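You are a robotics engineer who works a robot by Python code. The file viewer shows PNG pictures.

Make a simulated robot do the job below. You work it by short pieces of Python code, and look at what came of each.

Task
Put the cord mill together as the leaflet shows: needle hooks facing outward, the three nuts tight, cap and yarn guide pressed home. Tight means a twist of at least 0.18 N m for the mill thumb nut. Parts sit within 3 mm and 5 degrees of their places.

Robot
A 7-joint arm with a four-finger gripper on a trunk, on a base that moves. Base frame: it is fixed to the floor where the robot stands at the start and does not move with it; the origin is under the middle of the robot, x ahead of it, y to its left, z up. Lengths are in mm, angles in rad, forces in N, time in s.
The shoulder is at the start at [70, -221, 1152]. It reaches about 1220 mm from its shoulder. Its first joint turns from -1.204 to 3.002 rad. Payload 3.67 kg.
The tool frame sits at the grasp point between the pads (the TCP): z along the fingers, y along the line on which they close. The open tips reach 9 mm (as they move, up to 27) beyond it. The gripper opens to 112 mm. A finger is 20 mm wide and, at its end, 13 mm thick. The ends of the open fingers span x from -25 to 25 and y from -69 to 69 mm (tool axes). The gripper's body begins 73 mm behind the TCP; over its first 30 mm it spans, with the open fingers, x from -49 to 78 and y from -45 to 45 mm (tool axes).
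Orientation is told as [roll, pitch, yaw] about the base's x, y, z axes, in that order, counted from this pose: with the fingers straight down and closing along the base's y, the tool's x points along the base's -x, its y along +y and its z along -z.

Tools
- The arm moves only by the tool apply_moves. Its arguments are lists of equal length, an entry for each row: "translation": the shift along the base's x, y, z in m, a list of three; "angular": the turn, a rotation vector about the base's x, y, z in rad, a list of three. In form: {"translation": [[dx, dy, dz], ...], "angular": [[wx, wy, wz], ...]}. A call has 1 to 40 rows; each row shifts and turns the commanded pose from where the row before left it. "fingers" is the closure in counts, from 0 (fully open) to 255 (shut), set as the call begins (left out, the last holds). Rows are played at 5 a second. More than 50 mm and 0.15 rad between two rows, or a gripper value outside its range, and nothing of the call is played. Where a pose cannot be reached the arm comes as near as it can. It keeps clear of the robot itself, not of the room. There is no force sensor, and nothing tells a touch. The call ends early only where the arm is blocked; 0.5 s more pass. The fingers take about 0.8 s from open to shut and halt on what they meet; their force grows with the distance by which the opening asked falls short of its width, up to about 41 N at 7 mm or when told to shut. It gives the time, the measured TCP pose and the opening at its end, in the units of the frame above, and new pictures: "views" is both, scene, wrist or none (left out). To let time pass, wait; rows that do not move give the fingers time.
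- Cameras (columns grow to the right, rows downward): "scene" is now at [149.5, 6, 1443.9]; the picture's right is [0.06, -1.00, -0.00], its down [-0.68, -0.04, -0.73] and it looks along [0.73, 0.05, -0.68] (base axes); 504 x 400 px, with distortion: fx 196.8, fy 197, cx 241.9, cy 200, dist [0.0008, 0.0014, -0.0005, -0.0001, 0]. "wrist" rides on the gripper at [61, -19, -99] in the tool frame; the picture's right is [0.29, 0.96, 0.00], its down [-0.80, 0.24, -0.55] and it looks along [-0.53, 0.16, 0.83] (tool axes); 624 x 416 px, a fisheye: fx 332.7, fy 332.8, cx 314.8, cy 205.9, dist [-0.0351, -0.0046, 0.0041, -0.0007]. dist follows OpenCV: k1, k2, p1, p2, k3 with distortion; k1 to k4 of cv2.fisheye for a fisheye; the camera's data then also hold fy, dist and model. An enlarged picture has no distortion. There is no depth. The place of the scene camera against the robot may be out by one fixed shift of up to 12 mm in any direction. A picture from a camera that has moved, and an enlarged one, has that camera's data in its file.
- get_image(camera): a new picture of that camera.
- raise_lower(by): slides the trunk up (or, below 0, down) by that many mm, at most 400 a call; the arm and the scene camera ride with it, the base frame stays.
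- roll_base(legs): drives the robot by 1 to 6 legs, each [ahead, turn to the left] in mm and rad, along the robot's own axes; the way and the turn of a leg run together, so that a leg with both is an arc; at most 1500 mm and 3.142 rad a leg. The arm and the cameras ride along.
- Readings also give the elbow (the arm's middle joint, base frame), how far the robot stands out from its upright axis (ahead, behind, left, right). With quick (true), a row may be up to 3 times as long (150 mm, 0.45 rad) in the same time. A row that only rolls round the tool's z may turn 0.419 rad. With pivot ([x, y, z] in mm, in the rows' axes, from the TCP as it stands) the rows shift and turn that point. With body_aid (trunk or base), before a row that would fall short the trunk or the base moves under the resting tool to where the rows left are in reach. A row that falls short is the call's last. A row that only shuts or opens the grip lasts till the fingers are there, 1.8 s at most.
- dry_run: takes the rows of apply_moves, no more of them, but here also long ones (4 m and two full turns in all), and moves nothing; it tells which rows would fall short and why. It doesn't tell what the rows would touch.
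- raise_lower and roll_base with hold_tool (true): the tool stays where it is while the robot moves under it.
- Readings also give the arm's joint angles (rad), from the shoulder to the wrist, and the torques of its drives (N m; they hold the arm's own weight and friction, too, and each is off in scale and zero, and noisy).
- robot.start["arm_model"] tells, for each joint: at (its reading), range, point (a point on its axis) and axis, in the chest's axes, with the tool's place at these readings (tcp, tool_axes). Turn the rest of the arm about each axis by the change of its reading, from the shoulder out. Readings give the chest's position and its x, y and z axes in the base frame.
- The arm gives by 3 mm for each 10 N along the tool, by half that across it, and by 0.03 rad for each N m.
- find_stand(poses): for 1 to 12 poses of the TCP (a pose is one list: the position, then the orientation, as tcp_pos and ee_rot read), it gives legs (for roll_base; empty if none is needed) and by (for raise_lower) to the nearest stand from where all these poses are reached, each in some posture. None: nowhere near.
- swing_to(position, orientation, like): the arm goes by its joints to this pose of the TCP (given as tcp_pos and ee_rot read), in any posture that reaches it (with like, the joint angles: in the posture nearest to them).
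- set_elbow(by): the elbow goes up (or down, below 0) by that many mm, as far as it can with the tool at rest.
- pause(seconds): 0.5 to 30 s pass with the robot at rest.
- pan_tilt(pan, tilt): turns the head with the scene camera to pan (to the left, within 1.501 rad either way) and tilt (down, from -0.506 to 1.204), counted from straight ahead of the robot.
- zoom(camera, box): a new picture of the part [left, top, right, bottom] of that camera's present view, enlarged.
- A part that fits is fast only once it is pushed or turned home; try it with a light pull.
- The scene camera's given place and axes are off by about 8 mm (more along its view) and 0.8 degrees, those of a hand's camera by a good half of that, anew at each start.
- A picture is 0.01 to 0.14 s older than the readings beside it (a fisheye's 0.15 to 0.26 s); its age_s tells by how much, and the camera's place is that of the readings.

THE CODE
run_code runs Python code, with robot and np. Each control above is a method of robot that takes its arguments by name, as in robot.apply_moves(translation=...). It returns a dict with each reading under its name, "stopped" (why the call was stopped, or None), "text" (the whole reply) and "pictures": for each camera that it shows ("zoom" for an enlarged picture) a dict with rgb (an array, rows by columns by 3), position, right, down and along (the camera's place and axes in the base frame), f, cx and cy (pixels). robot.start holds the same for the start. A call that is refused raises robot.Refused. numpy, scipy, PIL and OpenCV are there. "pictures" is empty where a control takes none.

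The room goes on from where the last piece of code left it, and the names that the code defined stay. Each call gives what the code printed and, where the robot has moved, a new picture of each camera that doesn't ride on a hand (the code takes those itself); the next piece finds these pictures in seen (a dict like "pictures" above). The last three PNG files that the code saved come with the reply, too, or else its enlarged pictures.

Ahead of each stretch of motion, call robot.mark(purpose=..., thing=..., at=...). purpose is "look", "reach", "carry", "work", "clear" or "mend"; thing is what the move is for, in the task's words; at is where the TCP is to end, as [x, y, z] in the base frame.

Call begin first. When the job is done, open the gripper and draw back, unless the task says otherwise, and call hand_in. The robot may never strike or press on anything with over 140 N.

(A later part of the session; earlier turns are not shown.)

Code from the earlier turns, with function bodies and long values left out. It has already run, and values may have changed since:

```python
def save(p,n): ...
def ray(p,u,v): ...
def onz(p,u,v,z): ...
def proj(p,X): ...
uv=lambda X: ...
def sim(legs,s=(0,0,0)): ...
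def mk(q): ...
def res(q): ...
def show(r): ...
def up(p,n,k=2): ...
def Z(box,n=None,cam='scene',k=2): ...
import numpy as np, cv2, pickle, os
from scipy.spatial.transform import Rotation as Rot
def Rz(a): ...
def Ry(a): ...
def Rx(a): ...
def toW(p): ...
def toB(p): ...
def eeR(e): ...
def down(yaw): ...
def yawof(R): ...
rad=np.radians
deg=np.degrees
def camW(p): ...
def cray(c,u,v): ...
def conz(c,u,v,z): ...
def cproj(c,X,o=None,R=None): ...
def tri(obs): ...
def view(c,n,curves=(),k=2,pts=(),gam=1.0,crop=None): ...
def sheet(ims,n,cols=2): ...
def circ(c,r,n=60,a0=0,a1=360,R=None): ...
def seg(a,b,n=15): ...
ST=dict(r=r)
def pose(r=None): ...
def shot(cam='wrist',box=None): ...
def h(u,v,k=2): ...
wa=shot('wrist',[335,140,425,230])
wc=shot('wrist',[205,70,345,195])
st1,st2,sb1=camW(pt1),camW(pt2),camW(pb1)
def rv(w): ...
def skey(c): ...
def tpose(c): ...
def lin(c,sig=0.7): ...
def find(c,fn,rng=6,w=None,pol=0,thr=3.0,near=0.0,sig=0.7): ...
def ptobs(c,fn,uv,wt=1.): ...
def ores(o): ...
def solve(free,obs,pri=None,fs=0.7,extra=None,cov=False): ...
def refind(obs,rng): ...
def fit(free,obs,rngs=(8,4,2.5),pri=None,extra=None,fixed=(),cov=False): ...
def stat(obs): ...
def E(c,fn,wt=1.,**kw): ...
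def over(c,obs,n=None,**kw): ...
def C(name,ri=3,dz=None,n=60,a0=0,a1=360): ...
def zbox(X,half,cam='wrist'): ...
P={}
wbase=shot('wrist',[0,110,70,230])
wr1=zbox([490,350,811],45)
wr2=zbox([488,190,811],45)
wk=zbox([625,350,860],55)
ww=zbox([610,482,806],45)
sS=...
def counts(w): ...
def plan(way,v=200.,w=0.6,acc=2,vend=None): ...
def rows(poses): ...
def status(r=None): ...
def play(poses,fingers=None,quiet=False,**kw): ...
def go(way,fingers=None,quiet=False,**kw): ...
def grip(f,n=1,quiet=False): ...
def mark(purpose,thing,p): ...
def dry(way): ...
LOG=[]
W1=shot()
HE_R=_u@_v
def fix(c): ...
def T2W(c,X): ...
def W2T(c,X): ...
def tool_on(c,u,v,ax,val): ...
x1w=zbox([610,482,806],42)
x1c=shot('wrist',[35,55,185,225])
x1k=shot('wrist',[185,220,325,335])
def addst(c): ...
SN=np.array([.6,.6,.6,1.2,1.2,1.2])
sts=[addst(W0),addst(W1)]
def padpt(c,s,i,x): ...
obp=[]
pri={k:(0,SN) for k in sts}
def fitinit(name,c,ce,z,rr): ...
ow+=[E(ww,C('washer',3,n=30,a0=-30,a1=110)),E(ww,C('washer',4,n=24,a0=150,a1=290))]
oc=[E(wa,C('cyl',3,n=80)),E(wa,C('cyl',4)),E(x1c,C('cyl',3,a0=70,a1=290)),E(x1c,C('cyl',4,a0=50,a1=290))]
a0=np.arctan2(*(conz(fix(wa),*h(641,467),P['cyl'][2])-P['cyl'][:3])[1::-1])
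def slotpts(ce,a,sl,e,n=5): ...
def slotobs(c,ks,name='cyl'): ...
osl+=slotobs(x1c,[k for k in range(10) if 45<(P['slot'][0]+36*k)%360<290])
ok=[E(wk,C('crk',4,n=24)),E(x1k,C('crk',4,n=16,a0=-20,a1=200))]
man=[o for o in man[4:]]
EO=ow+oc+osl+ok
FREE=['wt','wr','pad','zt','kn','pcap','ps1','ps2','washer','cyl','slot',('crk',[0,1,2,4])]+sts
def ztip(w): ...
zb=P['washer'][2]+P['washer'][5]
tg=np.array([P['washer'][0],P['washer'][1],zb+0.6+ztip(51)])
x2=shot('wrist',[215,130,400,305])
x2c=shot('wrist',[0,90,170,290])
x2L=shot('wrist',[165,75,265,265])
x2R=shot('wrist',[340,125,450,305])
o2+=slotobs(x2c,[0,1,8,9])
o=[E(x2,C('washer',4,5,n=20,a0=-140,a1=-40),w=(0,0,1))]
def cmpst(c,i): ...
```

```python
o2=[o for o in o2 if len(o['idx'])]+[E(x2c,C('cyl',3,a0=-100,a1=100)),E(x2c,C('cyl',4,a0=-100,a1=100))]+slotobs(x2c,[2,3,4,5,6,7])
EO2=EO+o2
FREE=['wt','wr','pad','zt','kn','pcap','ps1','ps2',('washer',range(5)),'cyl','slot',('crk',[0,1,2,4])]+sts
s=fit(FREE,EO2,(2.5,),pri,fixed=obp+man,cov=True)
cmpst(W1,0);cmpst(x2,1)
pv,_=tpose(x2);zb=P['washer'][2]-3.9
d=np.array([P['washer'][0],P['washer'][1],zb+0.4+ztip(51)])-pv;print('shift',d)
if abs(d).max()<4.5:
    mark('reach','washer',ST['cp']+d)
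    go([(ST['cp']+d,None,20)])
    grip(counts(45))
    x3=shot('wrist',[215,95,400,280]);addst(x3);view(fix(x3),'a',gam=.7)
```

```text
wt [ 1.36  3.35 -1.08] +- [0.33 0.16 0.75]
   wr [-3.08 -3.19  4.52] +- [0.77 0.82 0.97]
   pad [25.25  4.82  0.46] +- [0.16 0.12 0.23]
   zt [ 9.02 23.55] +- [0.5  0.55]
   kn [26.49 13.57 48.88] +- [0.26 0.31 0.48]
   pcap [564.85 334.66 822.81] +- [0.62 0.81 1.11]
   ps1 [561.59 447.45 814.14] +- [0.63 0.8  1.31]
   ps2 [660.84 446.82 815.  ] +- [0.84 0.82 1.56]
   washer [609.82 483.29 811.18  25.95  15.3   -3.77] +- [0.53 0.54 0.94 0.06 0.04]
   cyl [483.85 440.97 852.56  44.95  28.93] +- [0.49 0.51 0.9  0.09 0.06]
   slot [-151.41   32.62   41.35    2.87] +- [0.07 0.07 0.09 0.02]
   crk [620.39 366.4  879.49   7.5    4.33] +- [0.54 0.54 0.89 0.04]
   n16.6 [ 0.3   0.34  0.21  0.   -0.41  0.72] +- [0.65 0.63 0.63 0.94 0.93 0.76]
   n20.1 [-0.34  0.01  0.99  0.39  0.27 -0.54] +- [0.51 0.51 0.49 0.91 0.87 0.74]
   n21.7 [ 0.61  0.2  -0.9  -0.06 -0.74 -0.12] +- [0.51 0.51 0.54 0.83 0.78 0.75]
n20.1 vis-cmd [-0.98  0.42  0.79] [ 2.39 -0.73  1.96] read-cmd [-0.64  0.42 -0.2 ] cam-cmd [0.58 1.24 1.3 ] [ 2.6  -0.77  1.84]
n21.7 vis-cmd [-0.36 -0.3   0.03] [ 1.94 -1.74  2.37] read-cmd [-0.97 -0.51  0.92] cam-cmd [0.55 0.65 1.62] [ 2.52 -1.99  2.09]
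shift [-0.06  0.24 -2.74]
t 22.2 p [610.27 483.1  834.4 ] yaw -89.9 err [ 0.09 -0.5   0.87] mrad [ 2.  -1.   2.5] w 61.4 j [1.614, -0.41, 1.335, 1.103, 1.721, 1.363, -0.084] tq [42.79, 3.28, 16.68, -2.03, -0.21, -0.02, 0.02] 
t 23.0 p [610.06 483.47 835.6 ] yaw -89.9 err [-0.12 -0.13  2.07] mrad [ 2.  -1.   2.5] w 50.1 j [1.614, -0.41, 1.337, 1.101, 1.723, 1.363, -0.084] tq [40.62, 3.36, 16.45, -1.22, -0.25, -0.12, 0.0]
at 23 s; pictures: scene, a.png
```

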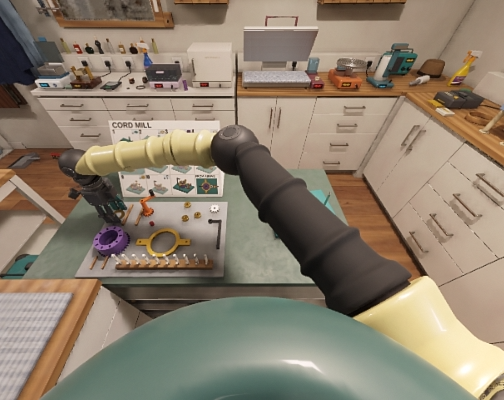

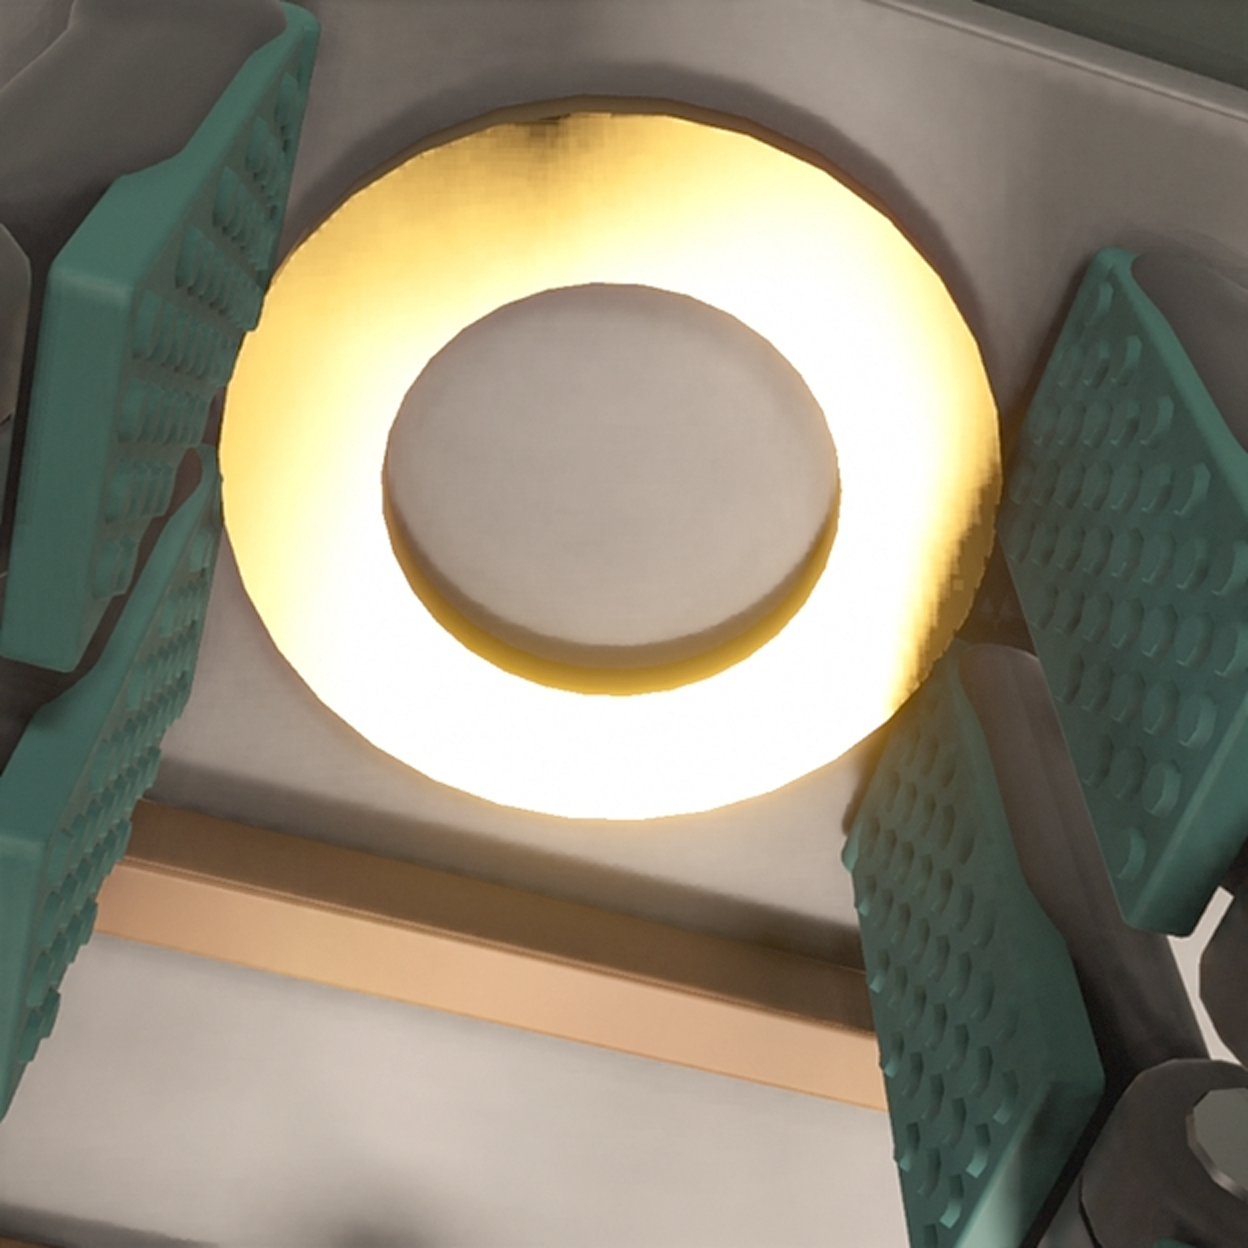

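```python
def HC(name,ri=3,dz=0.,n=60,a0=0,a1=360):
    # circle held in the hand: P[name]=[x,y,z,tx,ty] in tool frame (tilts in mrad), radius ri
    return lambda c: T2W(c,circ([0,0,dz],ri,n,a0,a1)@rv(np.r_[P[name][3:5],0]*1e-3).T+P[name][:3])
P['hw']=np.r_[W2T(x3,P['washer'][:3]),0,0]
oh=[E(x3,HC('hw',25.95,a0=20,a1=340),w=(.5,.5,0)),E(x3,HC('hw',15.3),w=(.5,.5,0))]
print(fit([('hw',[0,1,2])],oh,(12,6,3)),fit(['hw'],oh,(3,2)),P['hw'],x3['f'],x2['f'])
print('in x2',W2T(x2,P['washer'][:3]))
y3L=shot('wrist',[175,75,275,265]);y3R=shot('wrist',[330,125,440,305])
view(y3L,'a',gam=.6);view(y3R,'b',gam=.6)
```

```text
[(59, 0.3), (60, 0.17)] [(58, 0.24), (60, 0.16)] [ 0.2  -0.08 23.6   2.16 -6.22] 1042.3 1051.7
in x2 [ 0.19 -0.1  25.12]
at 23 s; pictures: a.png, b.png
```

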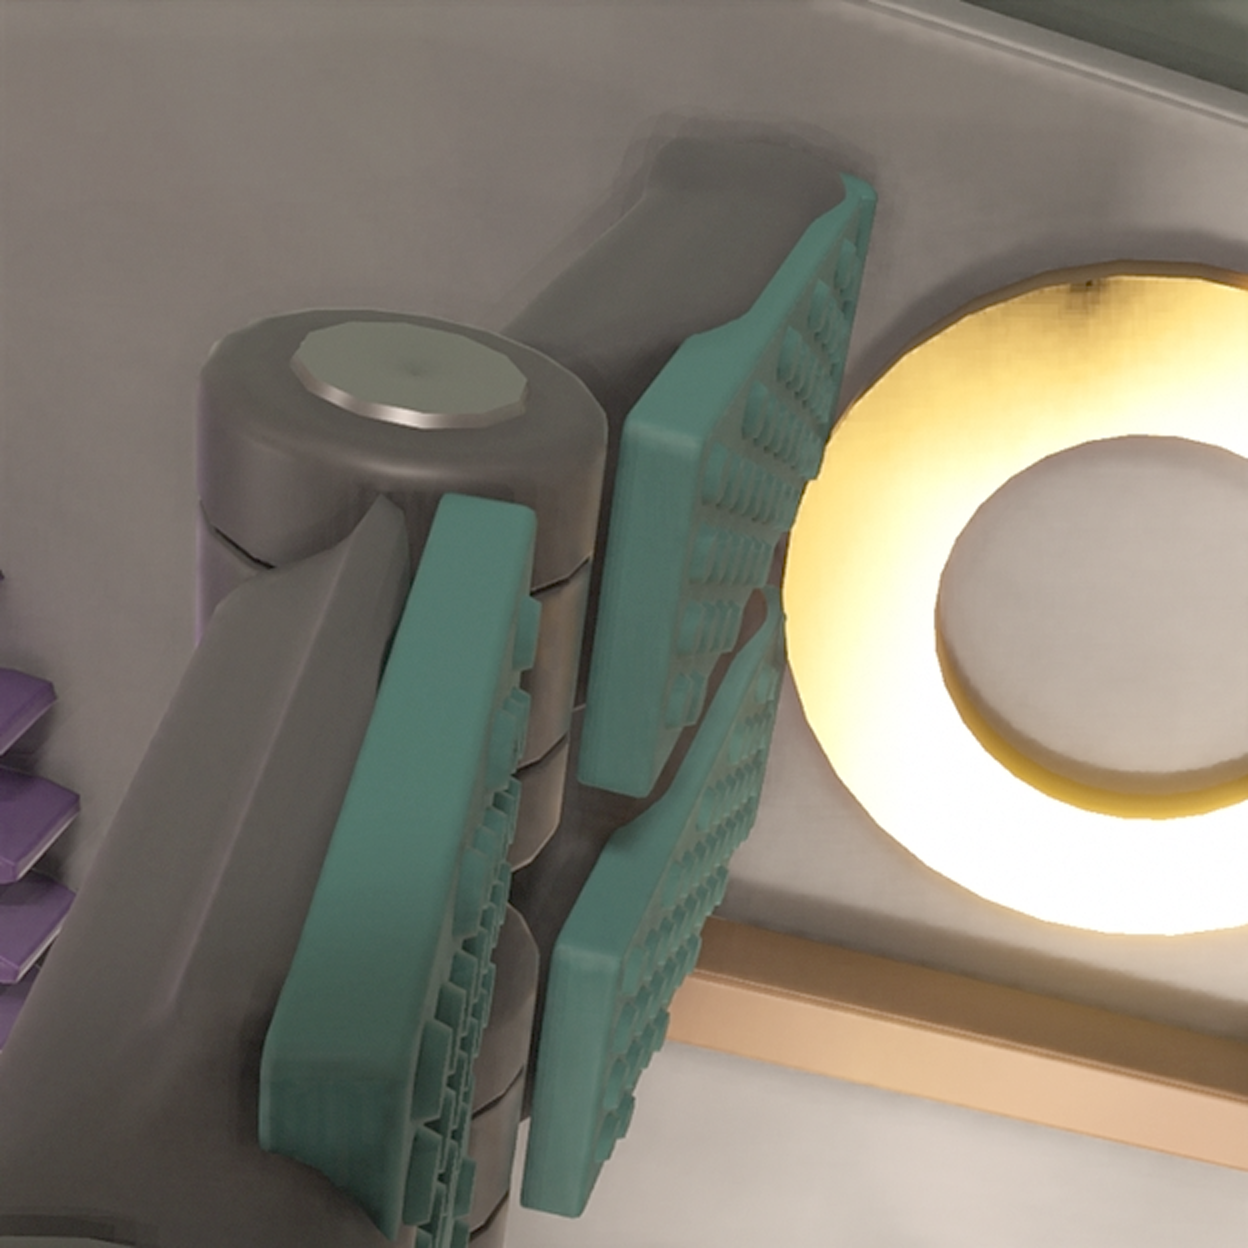

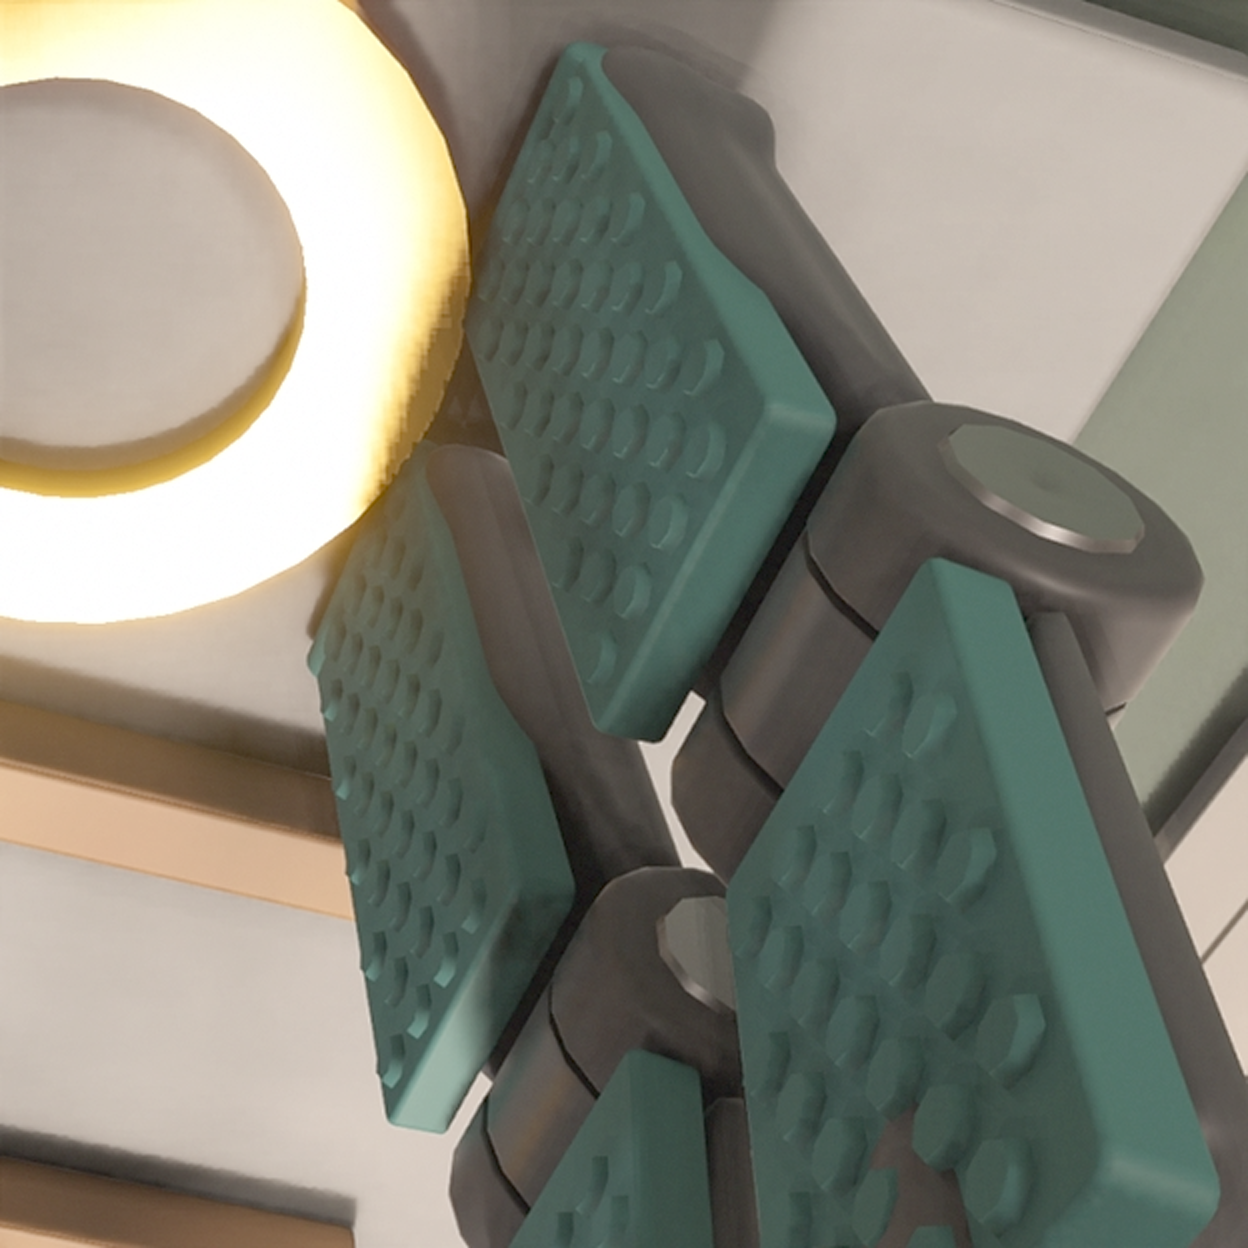

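```python
def ztip(w): return 28.3-57.5+np.sqrt(57.5**2-(w/2-14.2)**2)
# scene camera against the wrist map
for c in sS.values(): fix(c)
P['ring'][:3]=[489,271,813];P['rh1'][:3]=[489.5,351.5,813];P['rh2'][:3]=[488.3,191,813]
orr=[E(wc,C('ring',3,n=100),w=(.5,.5,0)),E(wc,C('ring',4,n=100),w=(.5,.5,0)),E(wr1,C('rh1',n=24)),E(wr2,C('rh2',n=24))]
for k,o in (('ring',orr[:2]),('rh1',orr[2:3]),('rh2',orr[3:])): print(fit([(k,[0,1]+list(range(3,len(P[k]))))],o,(8,4,2)),P[k])
ms=[ptobs(st1,lambda c:P['crk'][:3],h(676,70)),ptobs(st1,lambda c:P['pcap'],h(765,270)),ptobs(st1,lambda c:P['rh1'][:3],h(661,452)),ptobs(st2,lambda c:P['rh2'][:3],h(479,452))]
solve(['st','sr'],ms,dict(st=(0,8.),sr=(0,10.)),fs=3);print(P['st'],P['sr'],stat(ms))
osn=[E(st1,C('cyl',3,a0=100,a1=320)),E(st1,C('cyl',4,a0=100,a1=300)),E(st2,C('ring',3,n=100),w=(.5,.5,0)),E(st2,C('ring',4,n=100),w=(.5,.5,0)),E(st2,C('rh1',n=16)),E(st2,C('rh2',n=16)),E(st1,C('crk',4,n=16))]
print(fit(['st','sr'],osn,(4,2),dict(st=(0,8.),sr=(0,10.))),P['st'],P['sr'])
fix(sb1);fix(wbase)
for n,a_,b_ in [('hub',(302,329),(450,368)),('studN',(15,201),(588,456)),('studF',(264,544),(408,71)),('postN',(84,186),(573,500)),('postF',(311,519),(397,116)),('idtop',(125,318),(650,334)),('idcol',(177,301),(634,372)),('shcol',(91,291),(737,360)),('corner',(153,451),(712,157))]:
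    print(n,*tri([(wbase,*a_),(sb1,*h(*b_))]))
```

```text
[(88, 0.05), (100, 0.04)] [488.2  273.24 813.    55.28  43.53]
[(24, 0.16)] [489.29 353.53 813.     3.7 ]
[(24, 0.11)] [487.04 192.85 813.     3.73]
[-2.37  0.47  0.05] [ 5.04 -2.14  4.56] [(2, 0.22), (2, 0.68), (2, 0.57), (2, 0.45)]
[(59, 0.3), (58, 0.09), (89, 0.1), (100, 0.1), (16, 0.25), (16, 0.24), (16, 0.57)] [-4.93  2.82  2.75] [5.06 3.36 6.21]
hub [ 613.43 -219.37  838.48] [1.1, 1.1]
studN [ 535.39 -231.02  896.54] [0.63, 0.63]
studF [ 693.79 -209.07  896.85] [0.18, 0.18]
postN [ 536.08 -232.3   874.91] [0.06, 0.06]
postF [ 694.52 -209.65  875.61] [0.26, 0.26]
idtop [ 622.66 -285.34  845.29] [0.16, 0.16]
idcol [ 623.21 -285.81  824.7 ] [0.11, 0.11]
shcol [ 628.08 -321.63  824.88] [0.11, 0.11]
corner [ 727.2  -341.55  820.74] [0.89, 0.89]
at 23 s; pictures: none, as the robot has not moved
```

```python
mark('carry','washer',[614,-220,850])
p=ST['cp']
go([(p+[0,0,25],None,90),([603,465,965],None,200),([610,-150,965],None,240),([614,-220,925],None,160),([614,-220,895],None,100)])
W4=shot();addst(W4);view(fix(W4),'a')
x4=shot('wrist',[215,95,400,280])
oh=[E(x4,HC('hw',25.95,a0=20,a1=340),w=(.5,.5,-.5)),E(x4,HC('hw',15.3),w=(.5,.5,-.5))]
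print(fit(['hw'],oh,(5,3,2)),P['hw']);over(x4,oh,'b')
```

```text
t 28.2 p [ 614.23 -220.9   894.4 ] yaw -89.9 err [ 0.23 -0.9  -0.6 ] mrad [ 2.  -1.   2.5] w 50.1 j [1.73, 0.986, 1.325, 2.147, 1.581, 1.426, -0.429] tq [35.13, -1.57, 18.76, 0.91, -0.18, 0.06, -0.03] 
[(49, 0.28), (49, 0.27)] [ 0.16 -0.05 23.72  2.01 -8.94]
at 28 s; pictures: scene, a.png, b.png
```

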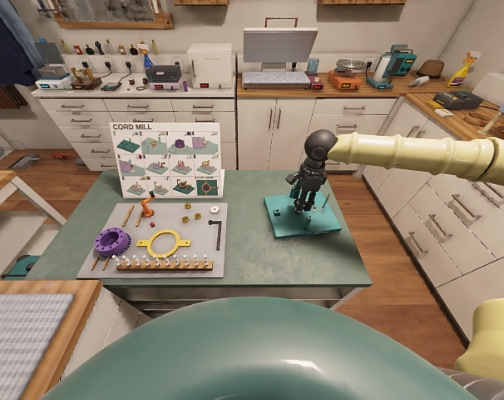

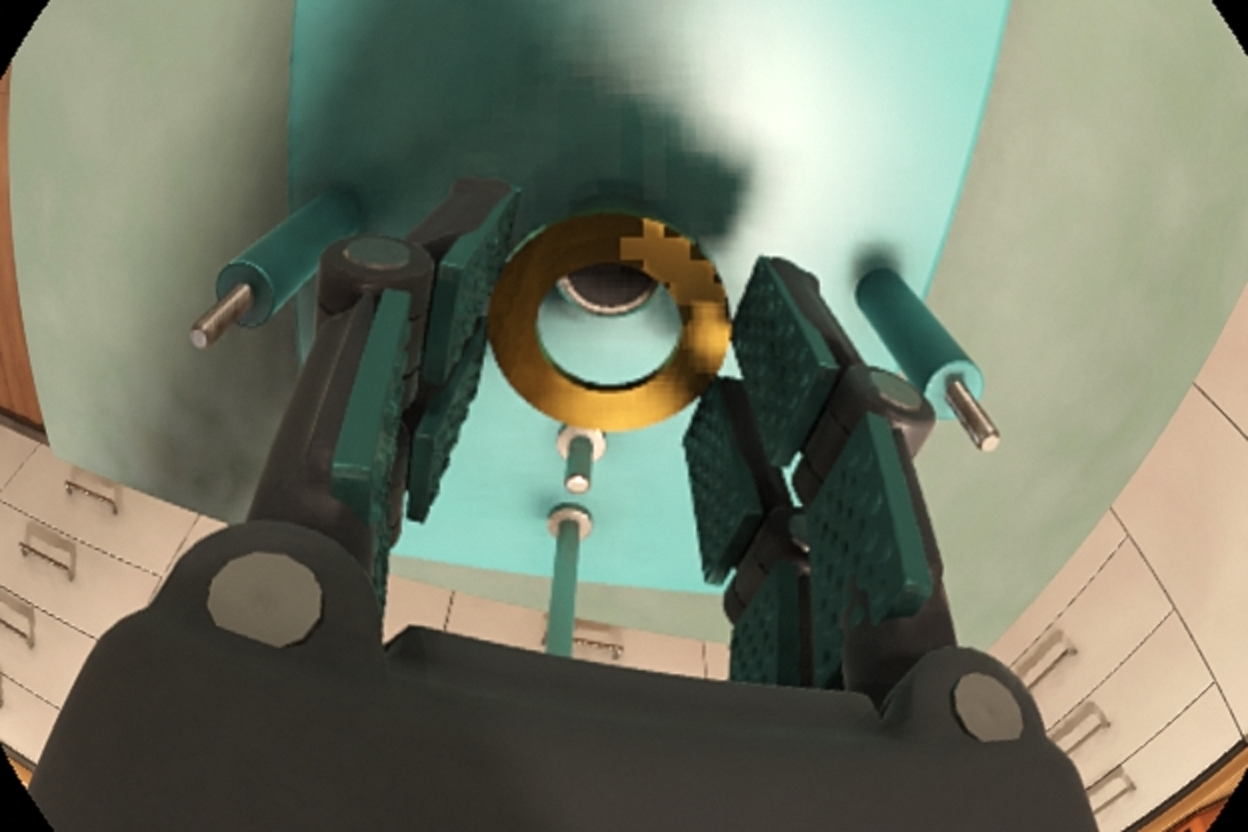

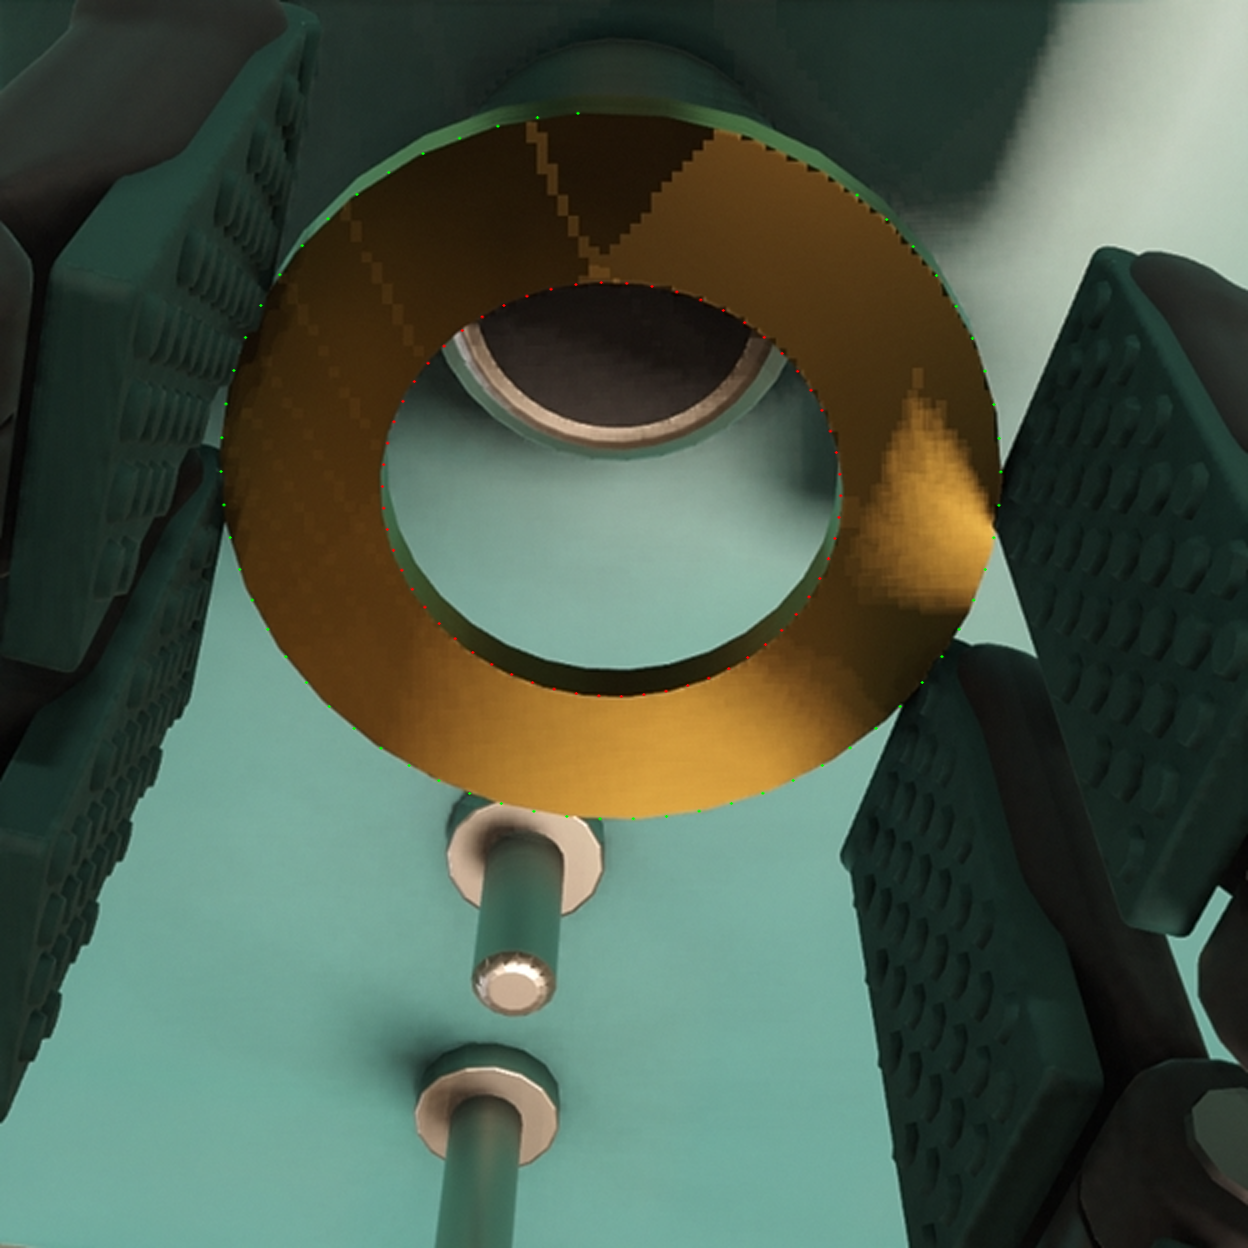

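```python
b4N=shot('wrist',[80,85,190,190]);b4F=shot('wrist',[415,125,520,235]);b4P=shot('wrist',[230,205,350,330]);b4H=shot('wrist',[255,90,355,170])
sS['base2']=zbox([620,-230,850],130,'scene');sS['cyl2']=zbox([484,440,840],90,'scene');sS['left']=zbox([570,400,830],120,'scene')
sheet([view(fix(c),None,k=1,gam=.7) for c in (b4N,b4F,b4P,b4H)],'a');view(sS['base2'],'b')
```

```text
at 28 s; pictures: a.png, b.png
```

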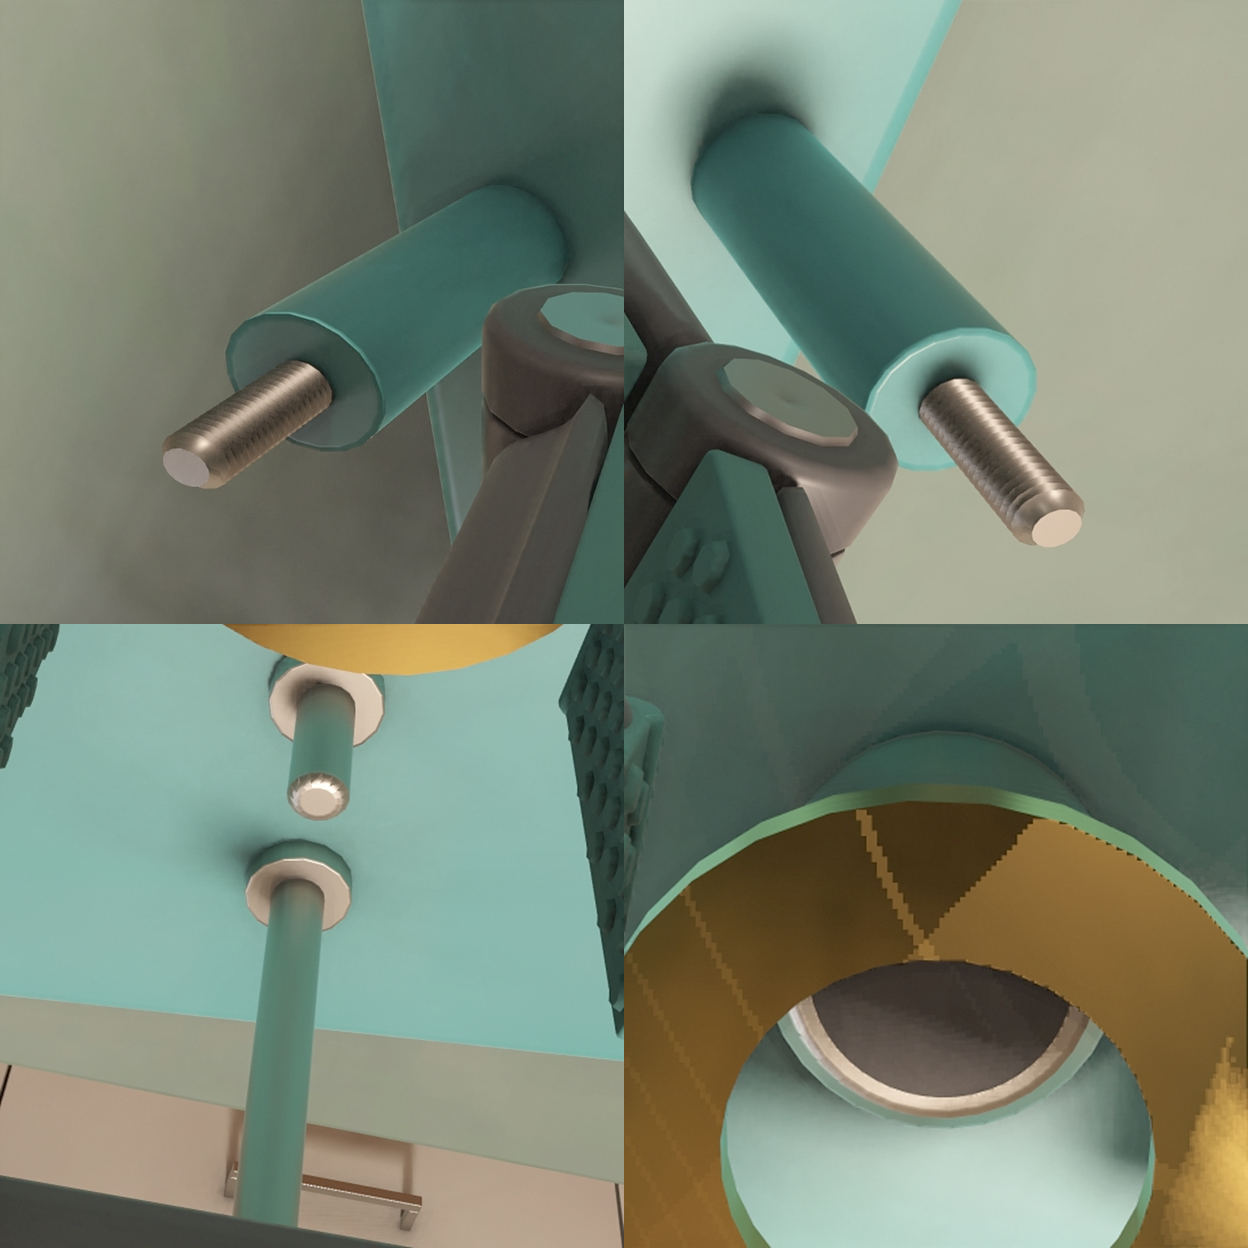

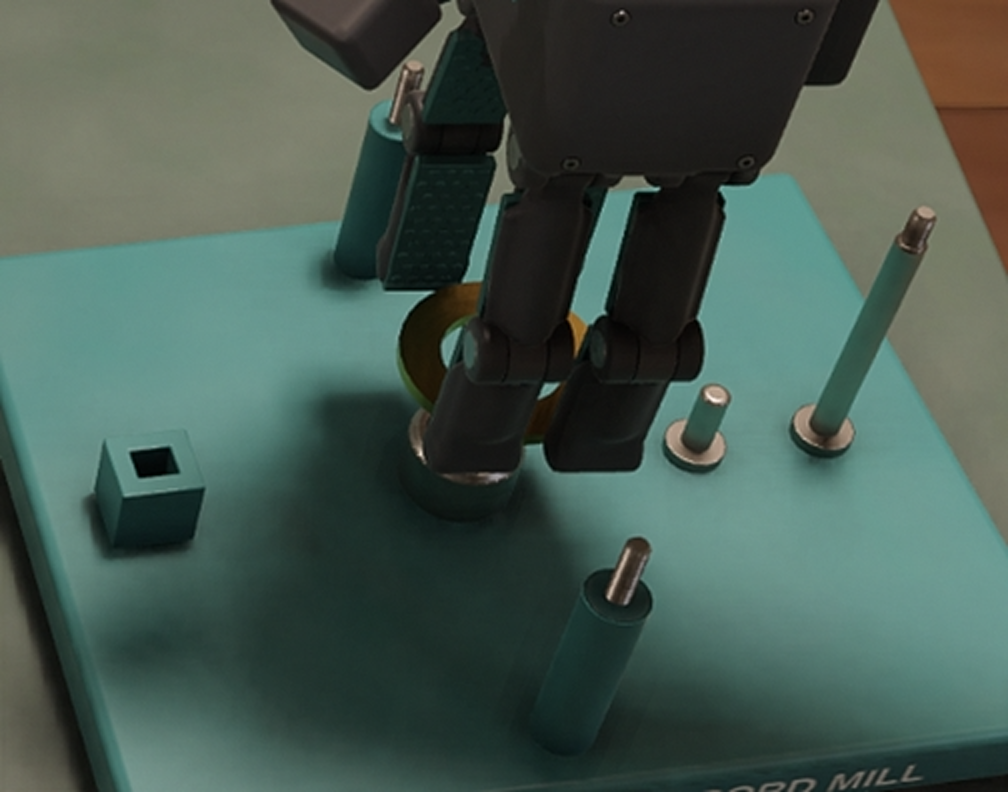

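```python
LIB5=r'''
def B2W(X): return np.array(X,float)@Rz(rad(P['B'][3])).T+P['B'][:3]
def W2B(X): return (np.array(X,float)-P['B'][:3])@Rz(rad(P['B'][3]))
def g(k): return float(np.ravel(P[k])[0]) if isinstance(k,str) else k
def BC(x,y,z,r,n=32,a0=0,a1=360,sy=1):
    return lambda c: B2W(circ([g(x),sy*g(y),g(z)],g(r),n,a0,a1))
def facing(c,ce):
    v=W2B(c['o'])-ce; return deg(np.arctan2(v[1],v[0]))
def BA_(x,y,z,r,c,side,half,n=20,sy=1):
    """arc of a circle on the plate that faces (side=0) or faces away from (180) the camera"""
    a=facing(fix(c),np.array([g(x),sy*g(y),g(z)]))+side; return BC(x,y,z,r,n,a-half,a+half,sy)
def sil(x,y,z0,z1,r,s,sy=1,n=12):
    def f(c):
        ce=np.array([g(x),sy*g(y),0.]); v=(W2B(c['o'])-ce)[:2]; D=np.linalg.norm(v); a=np.arctan2(v[1],v[0])+s*np.arccos(g(r)/D)
        q=ce+g(r)*np.array([np.cos(a),np.sin(a),0]); return B2W(seg(q+[0,0,g(z0)],q+[0,0,g(z1)],n))
    return f
'''
open('lib5.py','w').write(LIB5);exec(LIB5)
P['B']=np.array([614.5,-220.5,820.5,-82.])
for k,v in dict(py=80,pz=54.5,pr=8,sz=76,srt=1.8,ix=66,cz=4,cr=8,iz=24.5,irt=2.4,shx=102,hz=18,hri=11,hrt=13,hr=15).items(): P[k]=np.array([float(v)])
sts.append(skey(W4));pri[skey(W4)]=(0,SN)
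def bp(x,y,z,sy=1): return lambda c:B2W([g(x),sy*g(y),g(z)])
mb=[]
for f,l in [(bp(0,'py','sz',-1),[(wbase,(15,201)),(b4N,(186,467)),(sb1,h(588,456))]),(bp(0,'py','sz'),[(wbase,(264,544)),(b4F,(433,527)),(sb1,h(408,71))]),
   (bp('ix',0,'iz'),[(wbase,(125,318)),(b4P,(318,177)),(sb1,h(650,334))]),(bp('shx',0,'cz'),[(wbase,(91,291)),(b4P,(298,271)),(sb1,h(737,360))]),(bp(0,0,'hz'),[(wbase,(302,329)),(sb1,h(450,368))]),
   (bp(0,'py','pz',-1),[(wbase,(84,186)),(b4N,(306,380))]),(bp(0,'py','pz'),[(wbase,(311,519)),(b4F,(327,398))])]:
    for c,uv_ in l: mb.append(ptobs(c,f,uv_,wt=.5 if c['cam']=='wrist' else .2))
solve(['B','py','pz','sz','ix','iz','shx','hz',skey(W4)],mb,{skey(W4):(0,SN)},fs=2);print(P['B'],{k:P[k] for k in ('py','pz','sz','ix','iz','shx','hz')},P[skey(W4)],stat(mb))
def baseobs(N=None,F=None,Pn=None,H=None):
    o=[]
    for c,sy in ((N,-1),(F,1)):
        if c is None: continue
        o+=[E(c,BC(0,'py','sz','srt',20,sy=sy)),E(c,BA_(0,'py','pz','pr',c,100,55,sy=sy)),E(c,BA_(0,'py','pz','pr',c,-100,55,sy=sy))]
    if Pn is not None: o+=[E(Pn,BC('ix',0,'iz','irt',20)),E(Pn,BA_('shx',0,'cz','cr',Pn,0,135)),E(Pn,BA_('ix',0,'cz','cr',Pn,100,35,8)),E(Pn,BA_('ix',0,'cz','cr',Pn,-100,35,8))]
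    return o
ob4=baseobs(b4N,b4F,b4P)+[E(b4H,BA_(0,0,'hz','hri',b4H,180,55),near=1)]
obw=baseobs(wbase,wbase,wbase)+[E(wbase,BC(0,0,'hz','hri'),near=1)]
BD=['py','pz','pr','sz','srt','ix','cr','iz','irt','shx','hz','hri']
print(fit(['B',skey(W4)]+BD,ob4+obw,(4,3,2),{skey(W4):(0,SN)},fixed=mb));print(P['B'],{k:round(g(k),2) for k in BD},P[skey(W4)])
sheet([over(c,ob4+obw,k=1,gam=.7) for c in (b4N,b4F,b4P,b4H,wbase)],'a',3)
```

```text
[ 613.12 -217.92  822.88  -82.49] {'py': array([80.21]), 'pz': array([54.8]), 'sz': array([75.23]), 'ix': array([66.83]), 'iz': array([23.15]), 'shx': array([101.79]), 'hz': array([16.64])} [-0.03  0.05 -0.36 -0.17 -0.07 -0.01] [(2, 0.24), (2, 1.16), (2, 2.57), (2, 0.48), (2, 0.74), (2, 0.93), (2, 0.08), (2, 0.2), (2, 0.82), (2, 0.14), (2, 0.33), (2, 1.31), (2, 1.84), (2, 1.39), (2, 0.67), (2, 1.02), (2, 0.3), (2, 1.4)]
[(20, 0.1), (20, 0.29), (18, 0.36), (20, 0.09), (10, 0.18), (19, 0.26), (18, 0.15), (20, 0.37), (8, 0.21), (8, 0.73), (18, 0.59), (20, 0.16), (20, 0.23), (19, 0.33), (17, 0.24), (20, 0.19), (20, 0.32), (14, 0.89), (20, 0.52), (8, 0.43), (8, 0.49), (31, 1.02)]
[ 612.9  -217.66  823.07  -82.54] {'py': 80.02, 'pz': 55.64, 'pr': 7.94, 'sz': 75.71, 'srt': 1.97, 'ix': 66.07, 'cr': 7.78, 'iz': 24.36, 'irt': 2.27, 'shx': 102.24, 'hz': 16.78, 'hri': 11.78} [-0.25  0.37  0.07 -0.23 -0.88 -0.57]
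at 28 s; pictures: a.png
```

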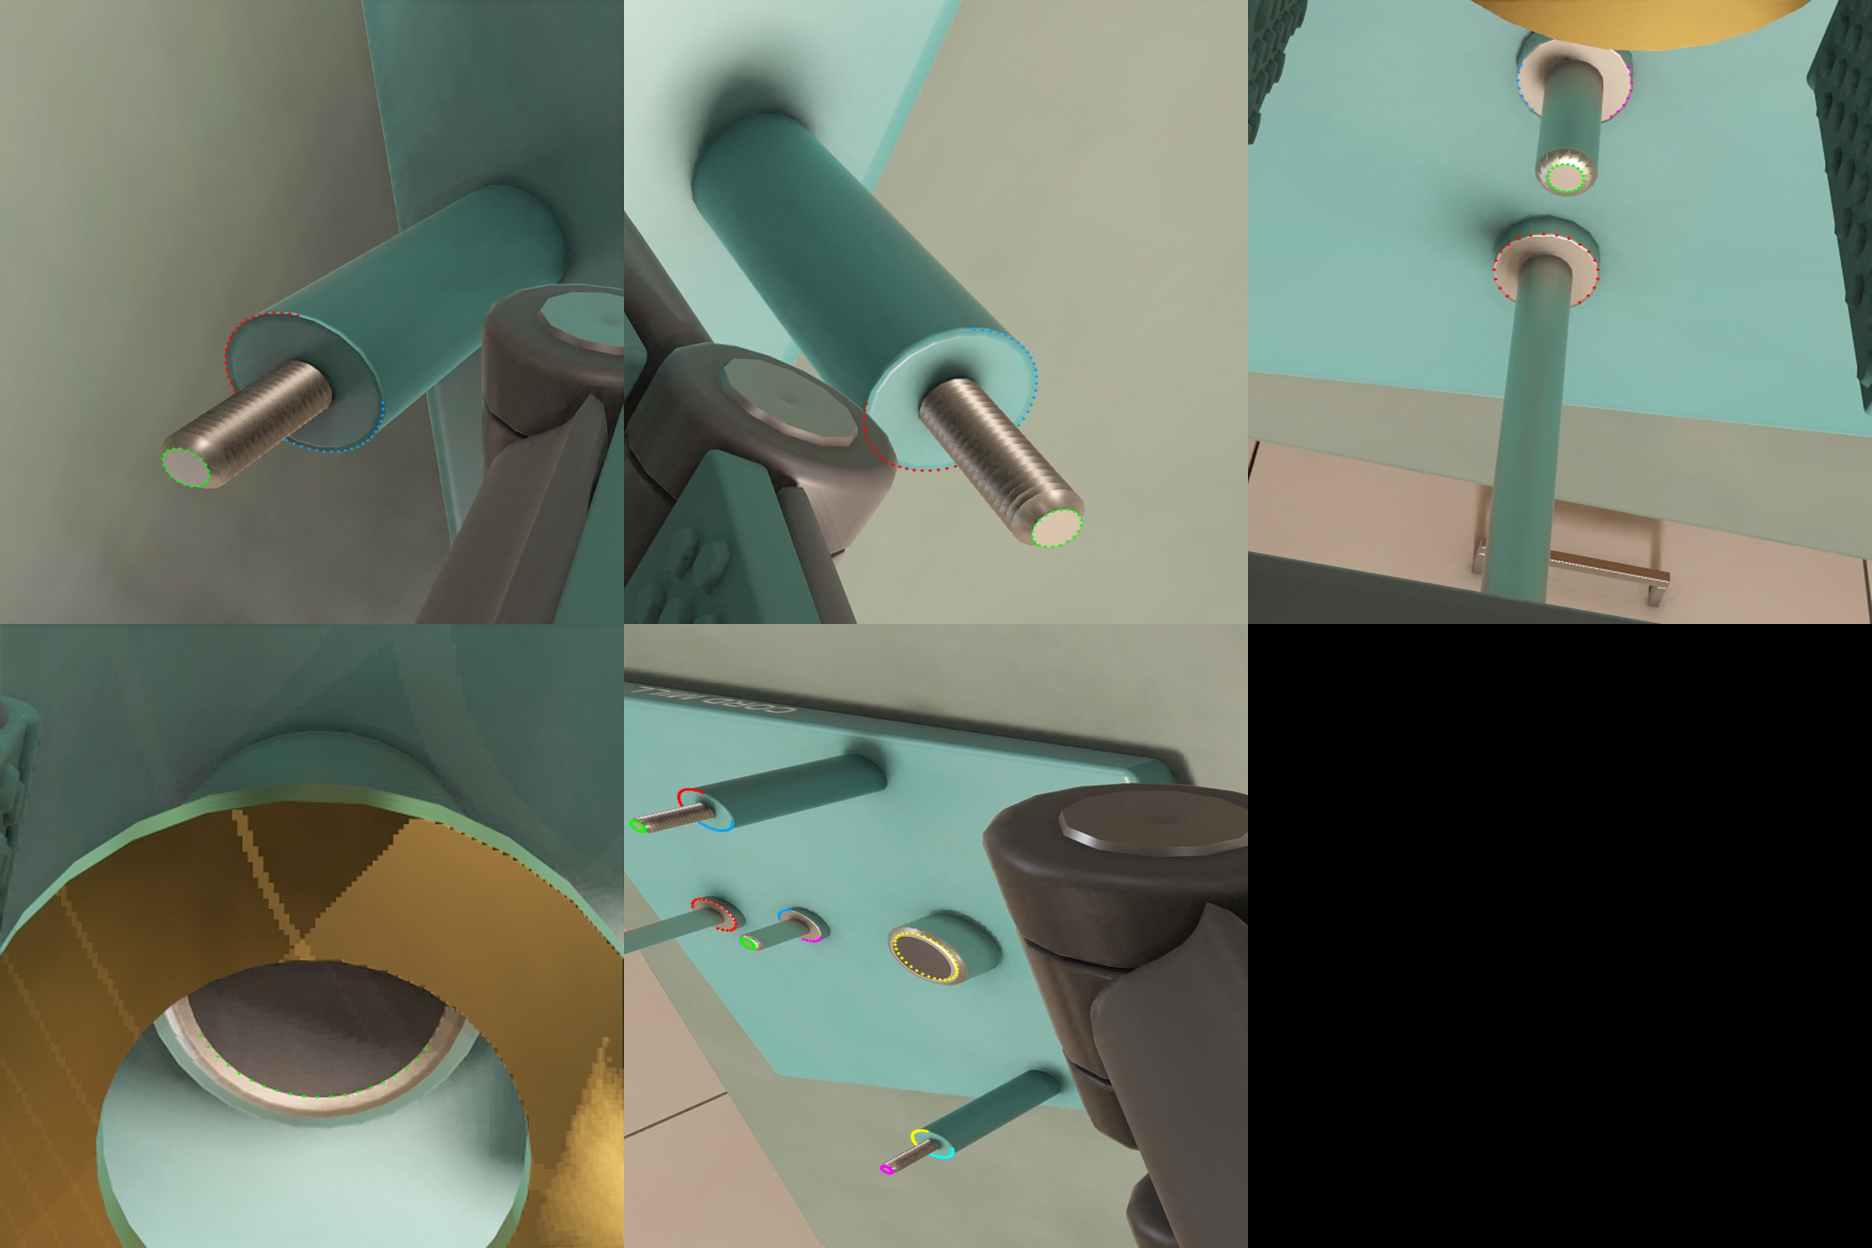

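```python
def shiftto(c,held_tool,target):
    # shift of the command that takes a point of the hand (tool frame) to target (W)
    return np.array(target,float)-T2W(c,held_tool)
d=shiftto(W4,P['hw'][:3]+[0,0,3.8],B2W([0,0,21]));print(d)
go([(ST['cp']+d*[1,1,.5],None,50),(ST['cp']+d,None,40)])
W5=shot();addst(W5);sts.append(skey(W5));pri[skey(W5)]=(0,SN)
b5N=zbox(B2W([0,-80,60]),24);b5F=zbox(B2W([0,80,60]),24);b5P=zbox(B2W([80,0,12]),32);b5H=zbox(B2W([0,0,18]),24)
ob5=baseobs(b5N,b5F,b5P)
print(fit([(skey(W5),[0,1,2])],ob5,(12,6)),fit([skey(W5)],ob5,(4,2),{skey(W5):(0,SN)}),P[skey(W5)])
print('washer in plate frame',W2B(T2W(W5,P['hw'][:3]+[0,0,3.8])));cmpst(W4,-2);cmpst(W5,-1)
sheet([over(c,ob5,k=1,gam=.7) for c in (b5N,b5F,b5P)]+[view(fix(b5H),None,[BC(0,0,'hz',11)(b5H),HC('hw',15.3)(b5H)],k=1,gam=.7)],'a')
```

```text
[ -1.08   2.66 -22.88]
t 30.2 p [ 612.37 -217.07  873.1 ] yaw -89.9 err [-0.55  0.27  0.98] mrad [2.  1.  2.5] w 50.1 j [1.707, 0.979, 1.302, 2.145, 1.552, 1.398, -0.419] tq [35.44, -2.43, 18.6, 1.53, -0.22, 0.02, -0.03] 
[(20, 2.01), (20, 1.43), (18, 1.96), (20, 0.84), (20, 0.72), (20, 0.86), (19, 0.57), (20, 1.01), (8, 0.49), (8, 0.65)] [(20, 0.1), (20, 0.3), (18, 0.34), (20, 0.06), (19, 0.27), (18, 0.32), (18, 0.32), (18, 0.62), (8, 0.33), (8, 0.79)] [ 0.52 -1.05 -0.26  0.2  -2.03 -1.11]
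washer in plate frame [ 0.23 -0.06 22.26]
n28.2 vis-cmd [-0.02 -0.53 -0.53] [ 1.77 -1.88  1.92] read-cmd [ 0.23 -0.9  -0.6 ] cam-cmd [1.1  0.95 1.3 ] [ 1.75 -2.27  2.63]
n30.2 vis-cmd [-0.03 -0.77  0.72] [ 2.2  -1.03  1.39] read-cmd [-0.55  0.27  0.98] cam-cmd [0.68 0.73 3.14] [ 2.38 -0.15  2.09]
at 30 s; pictures: scene, a.png
```

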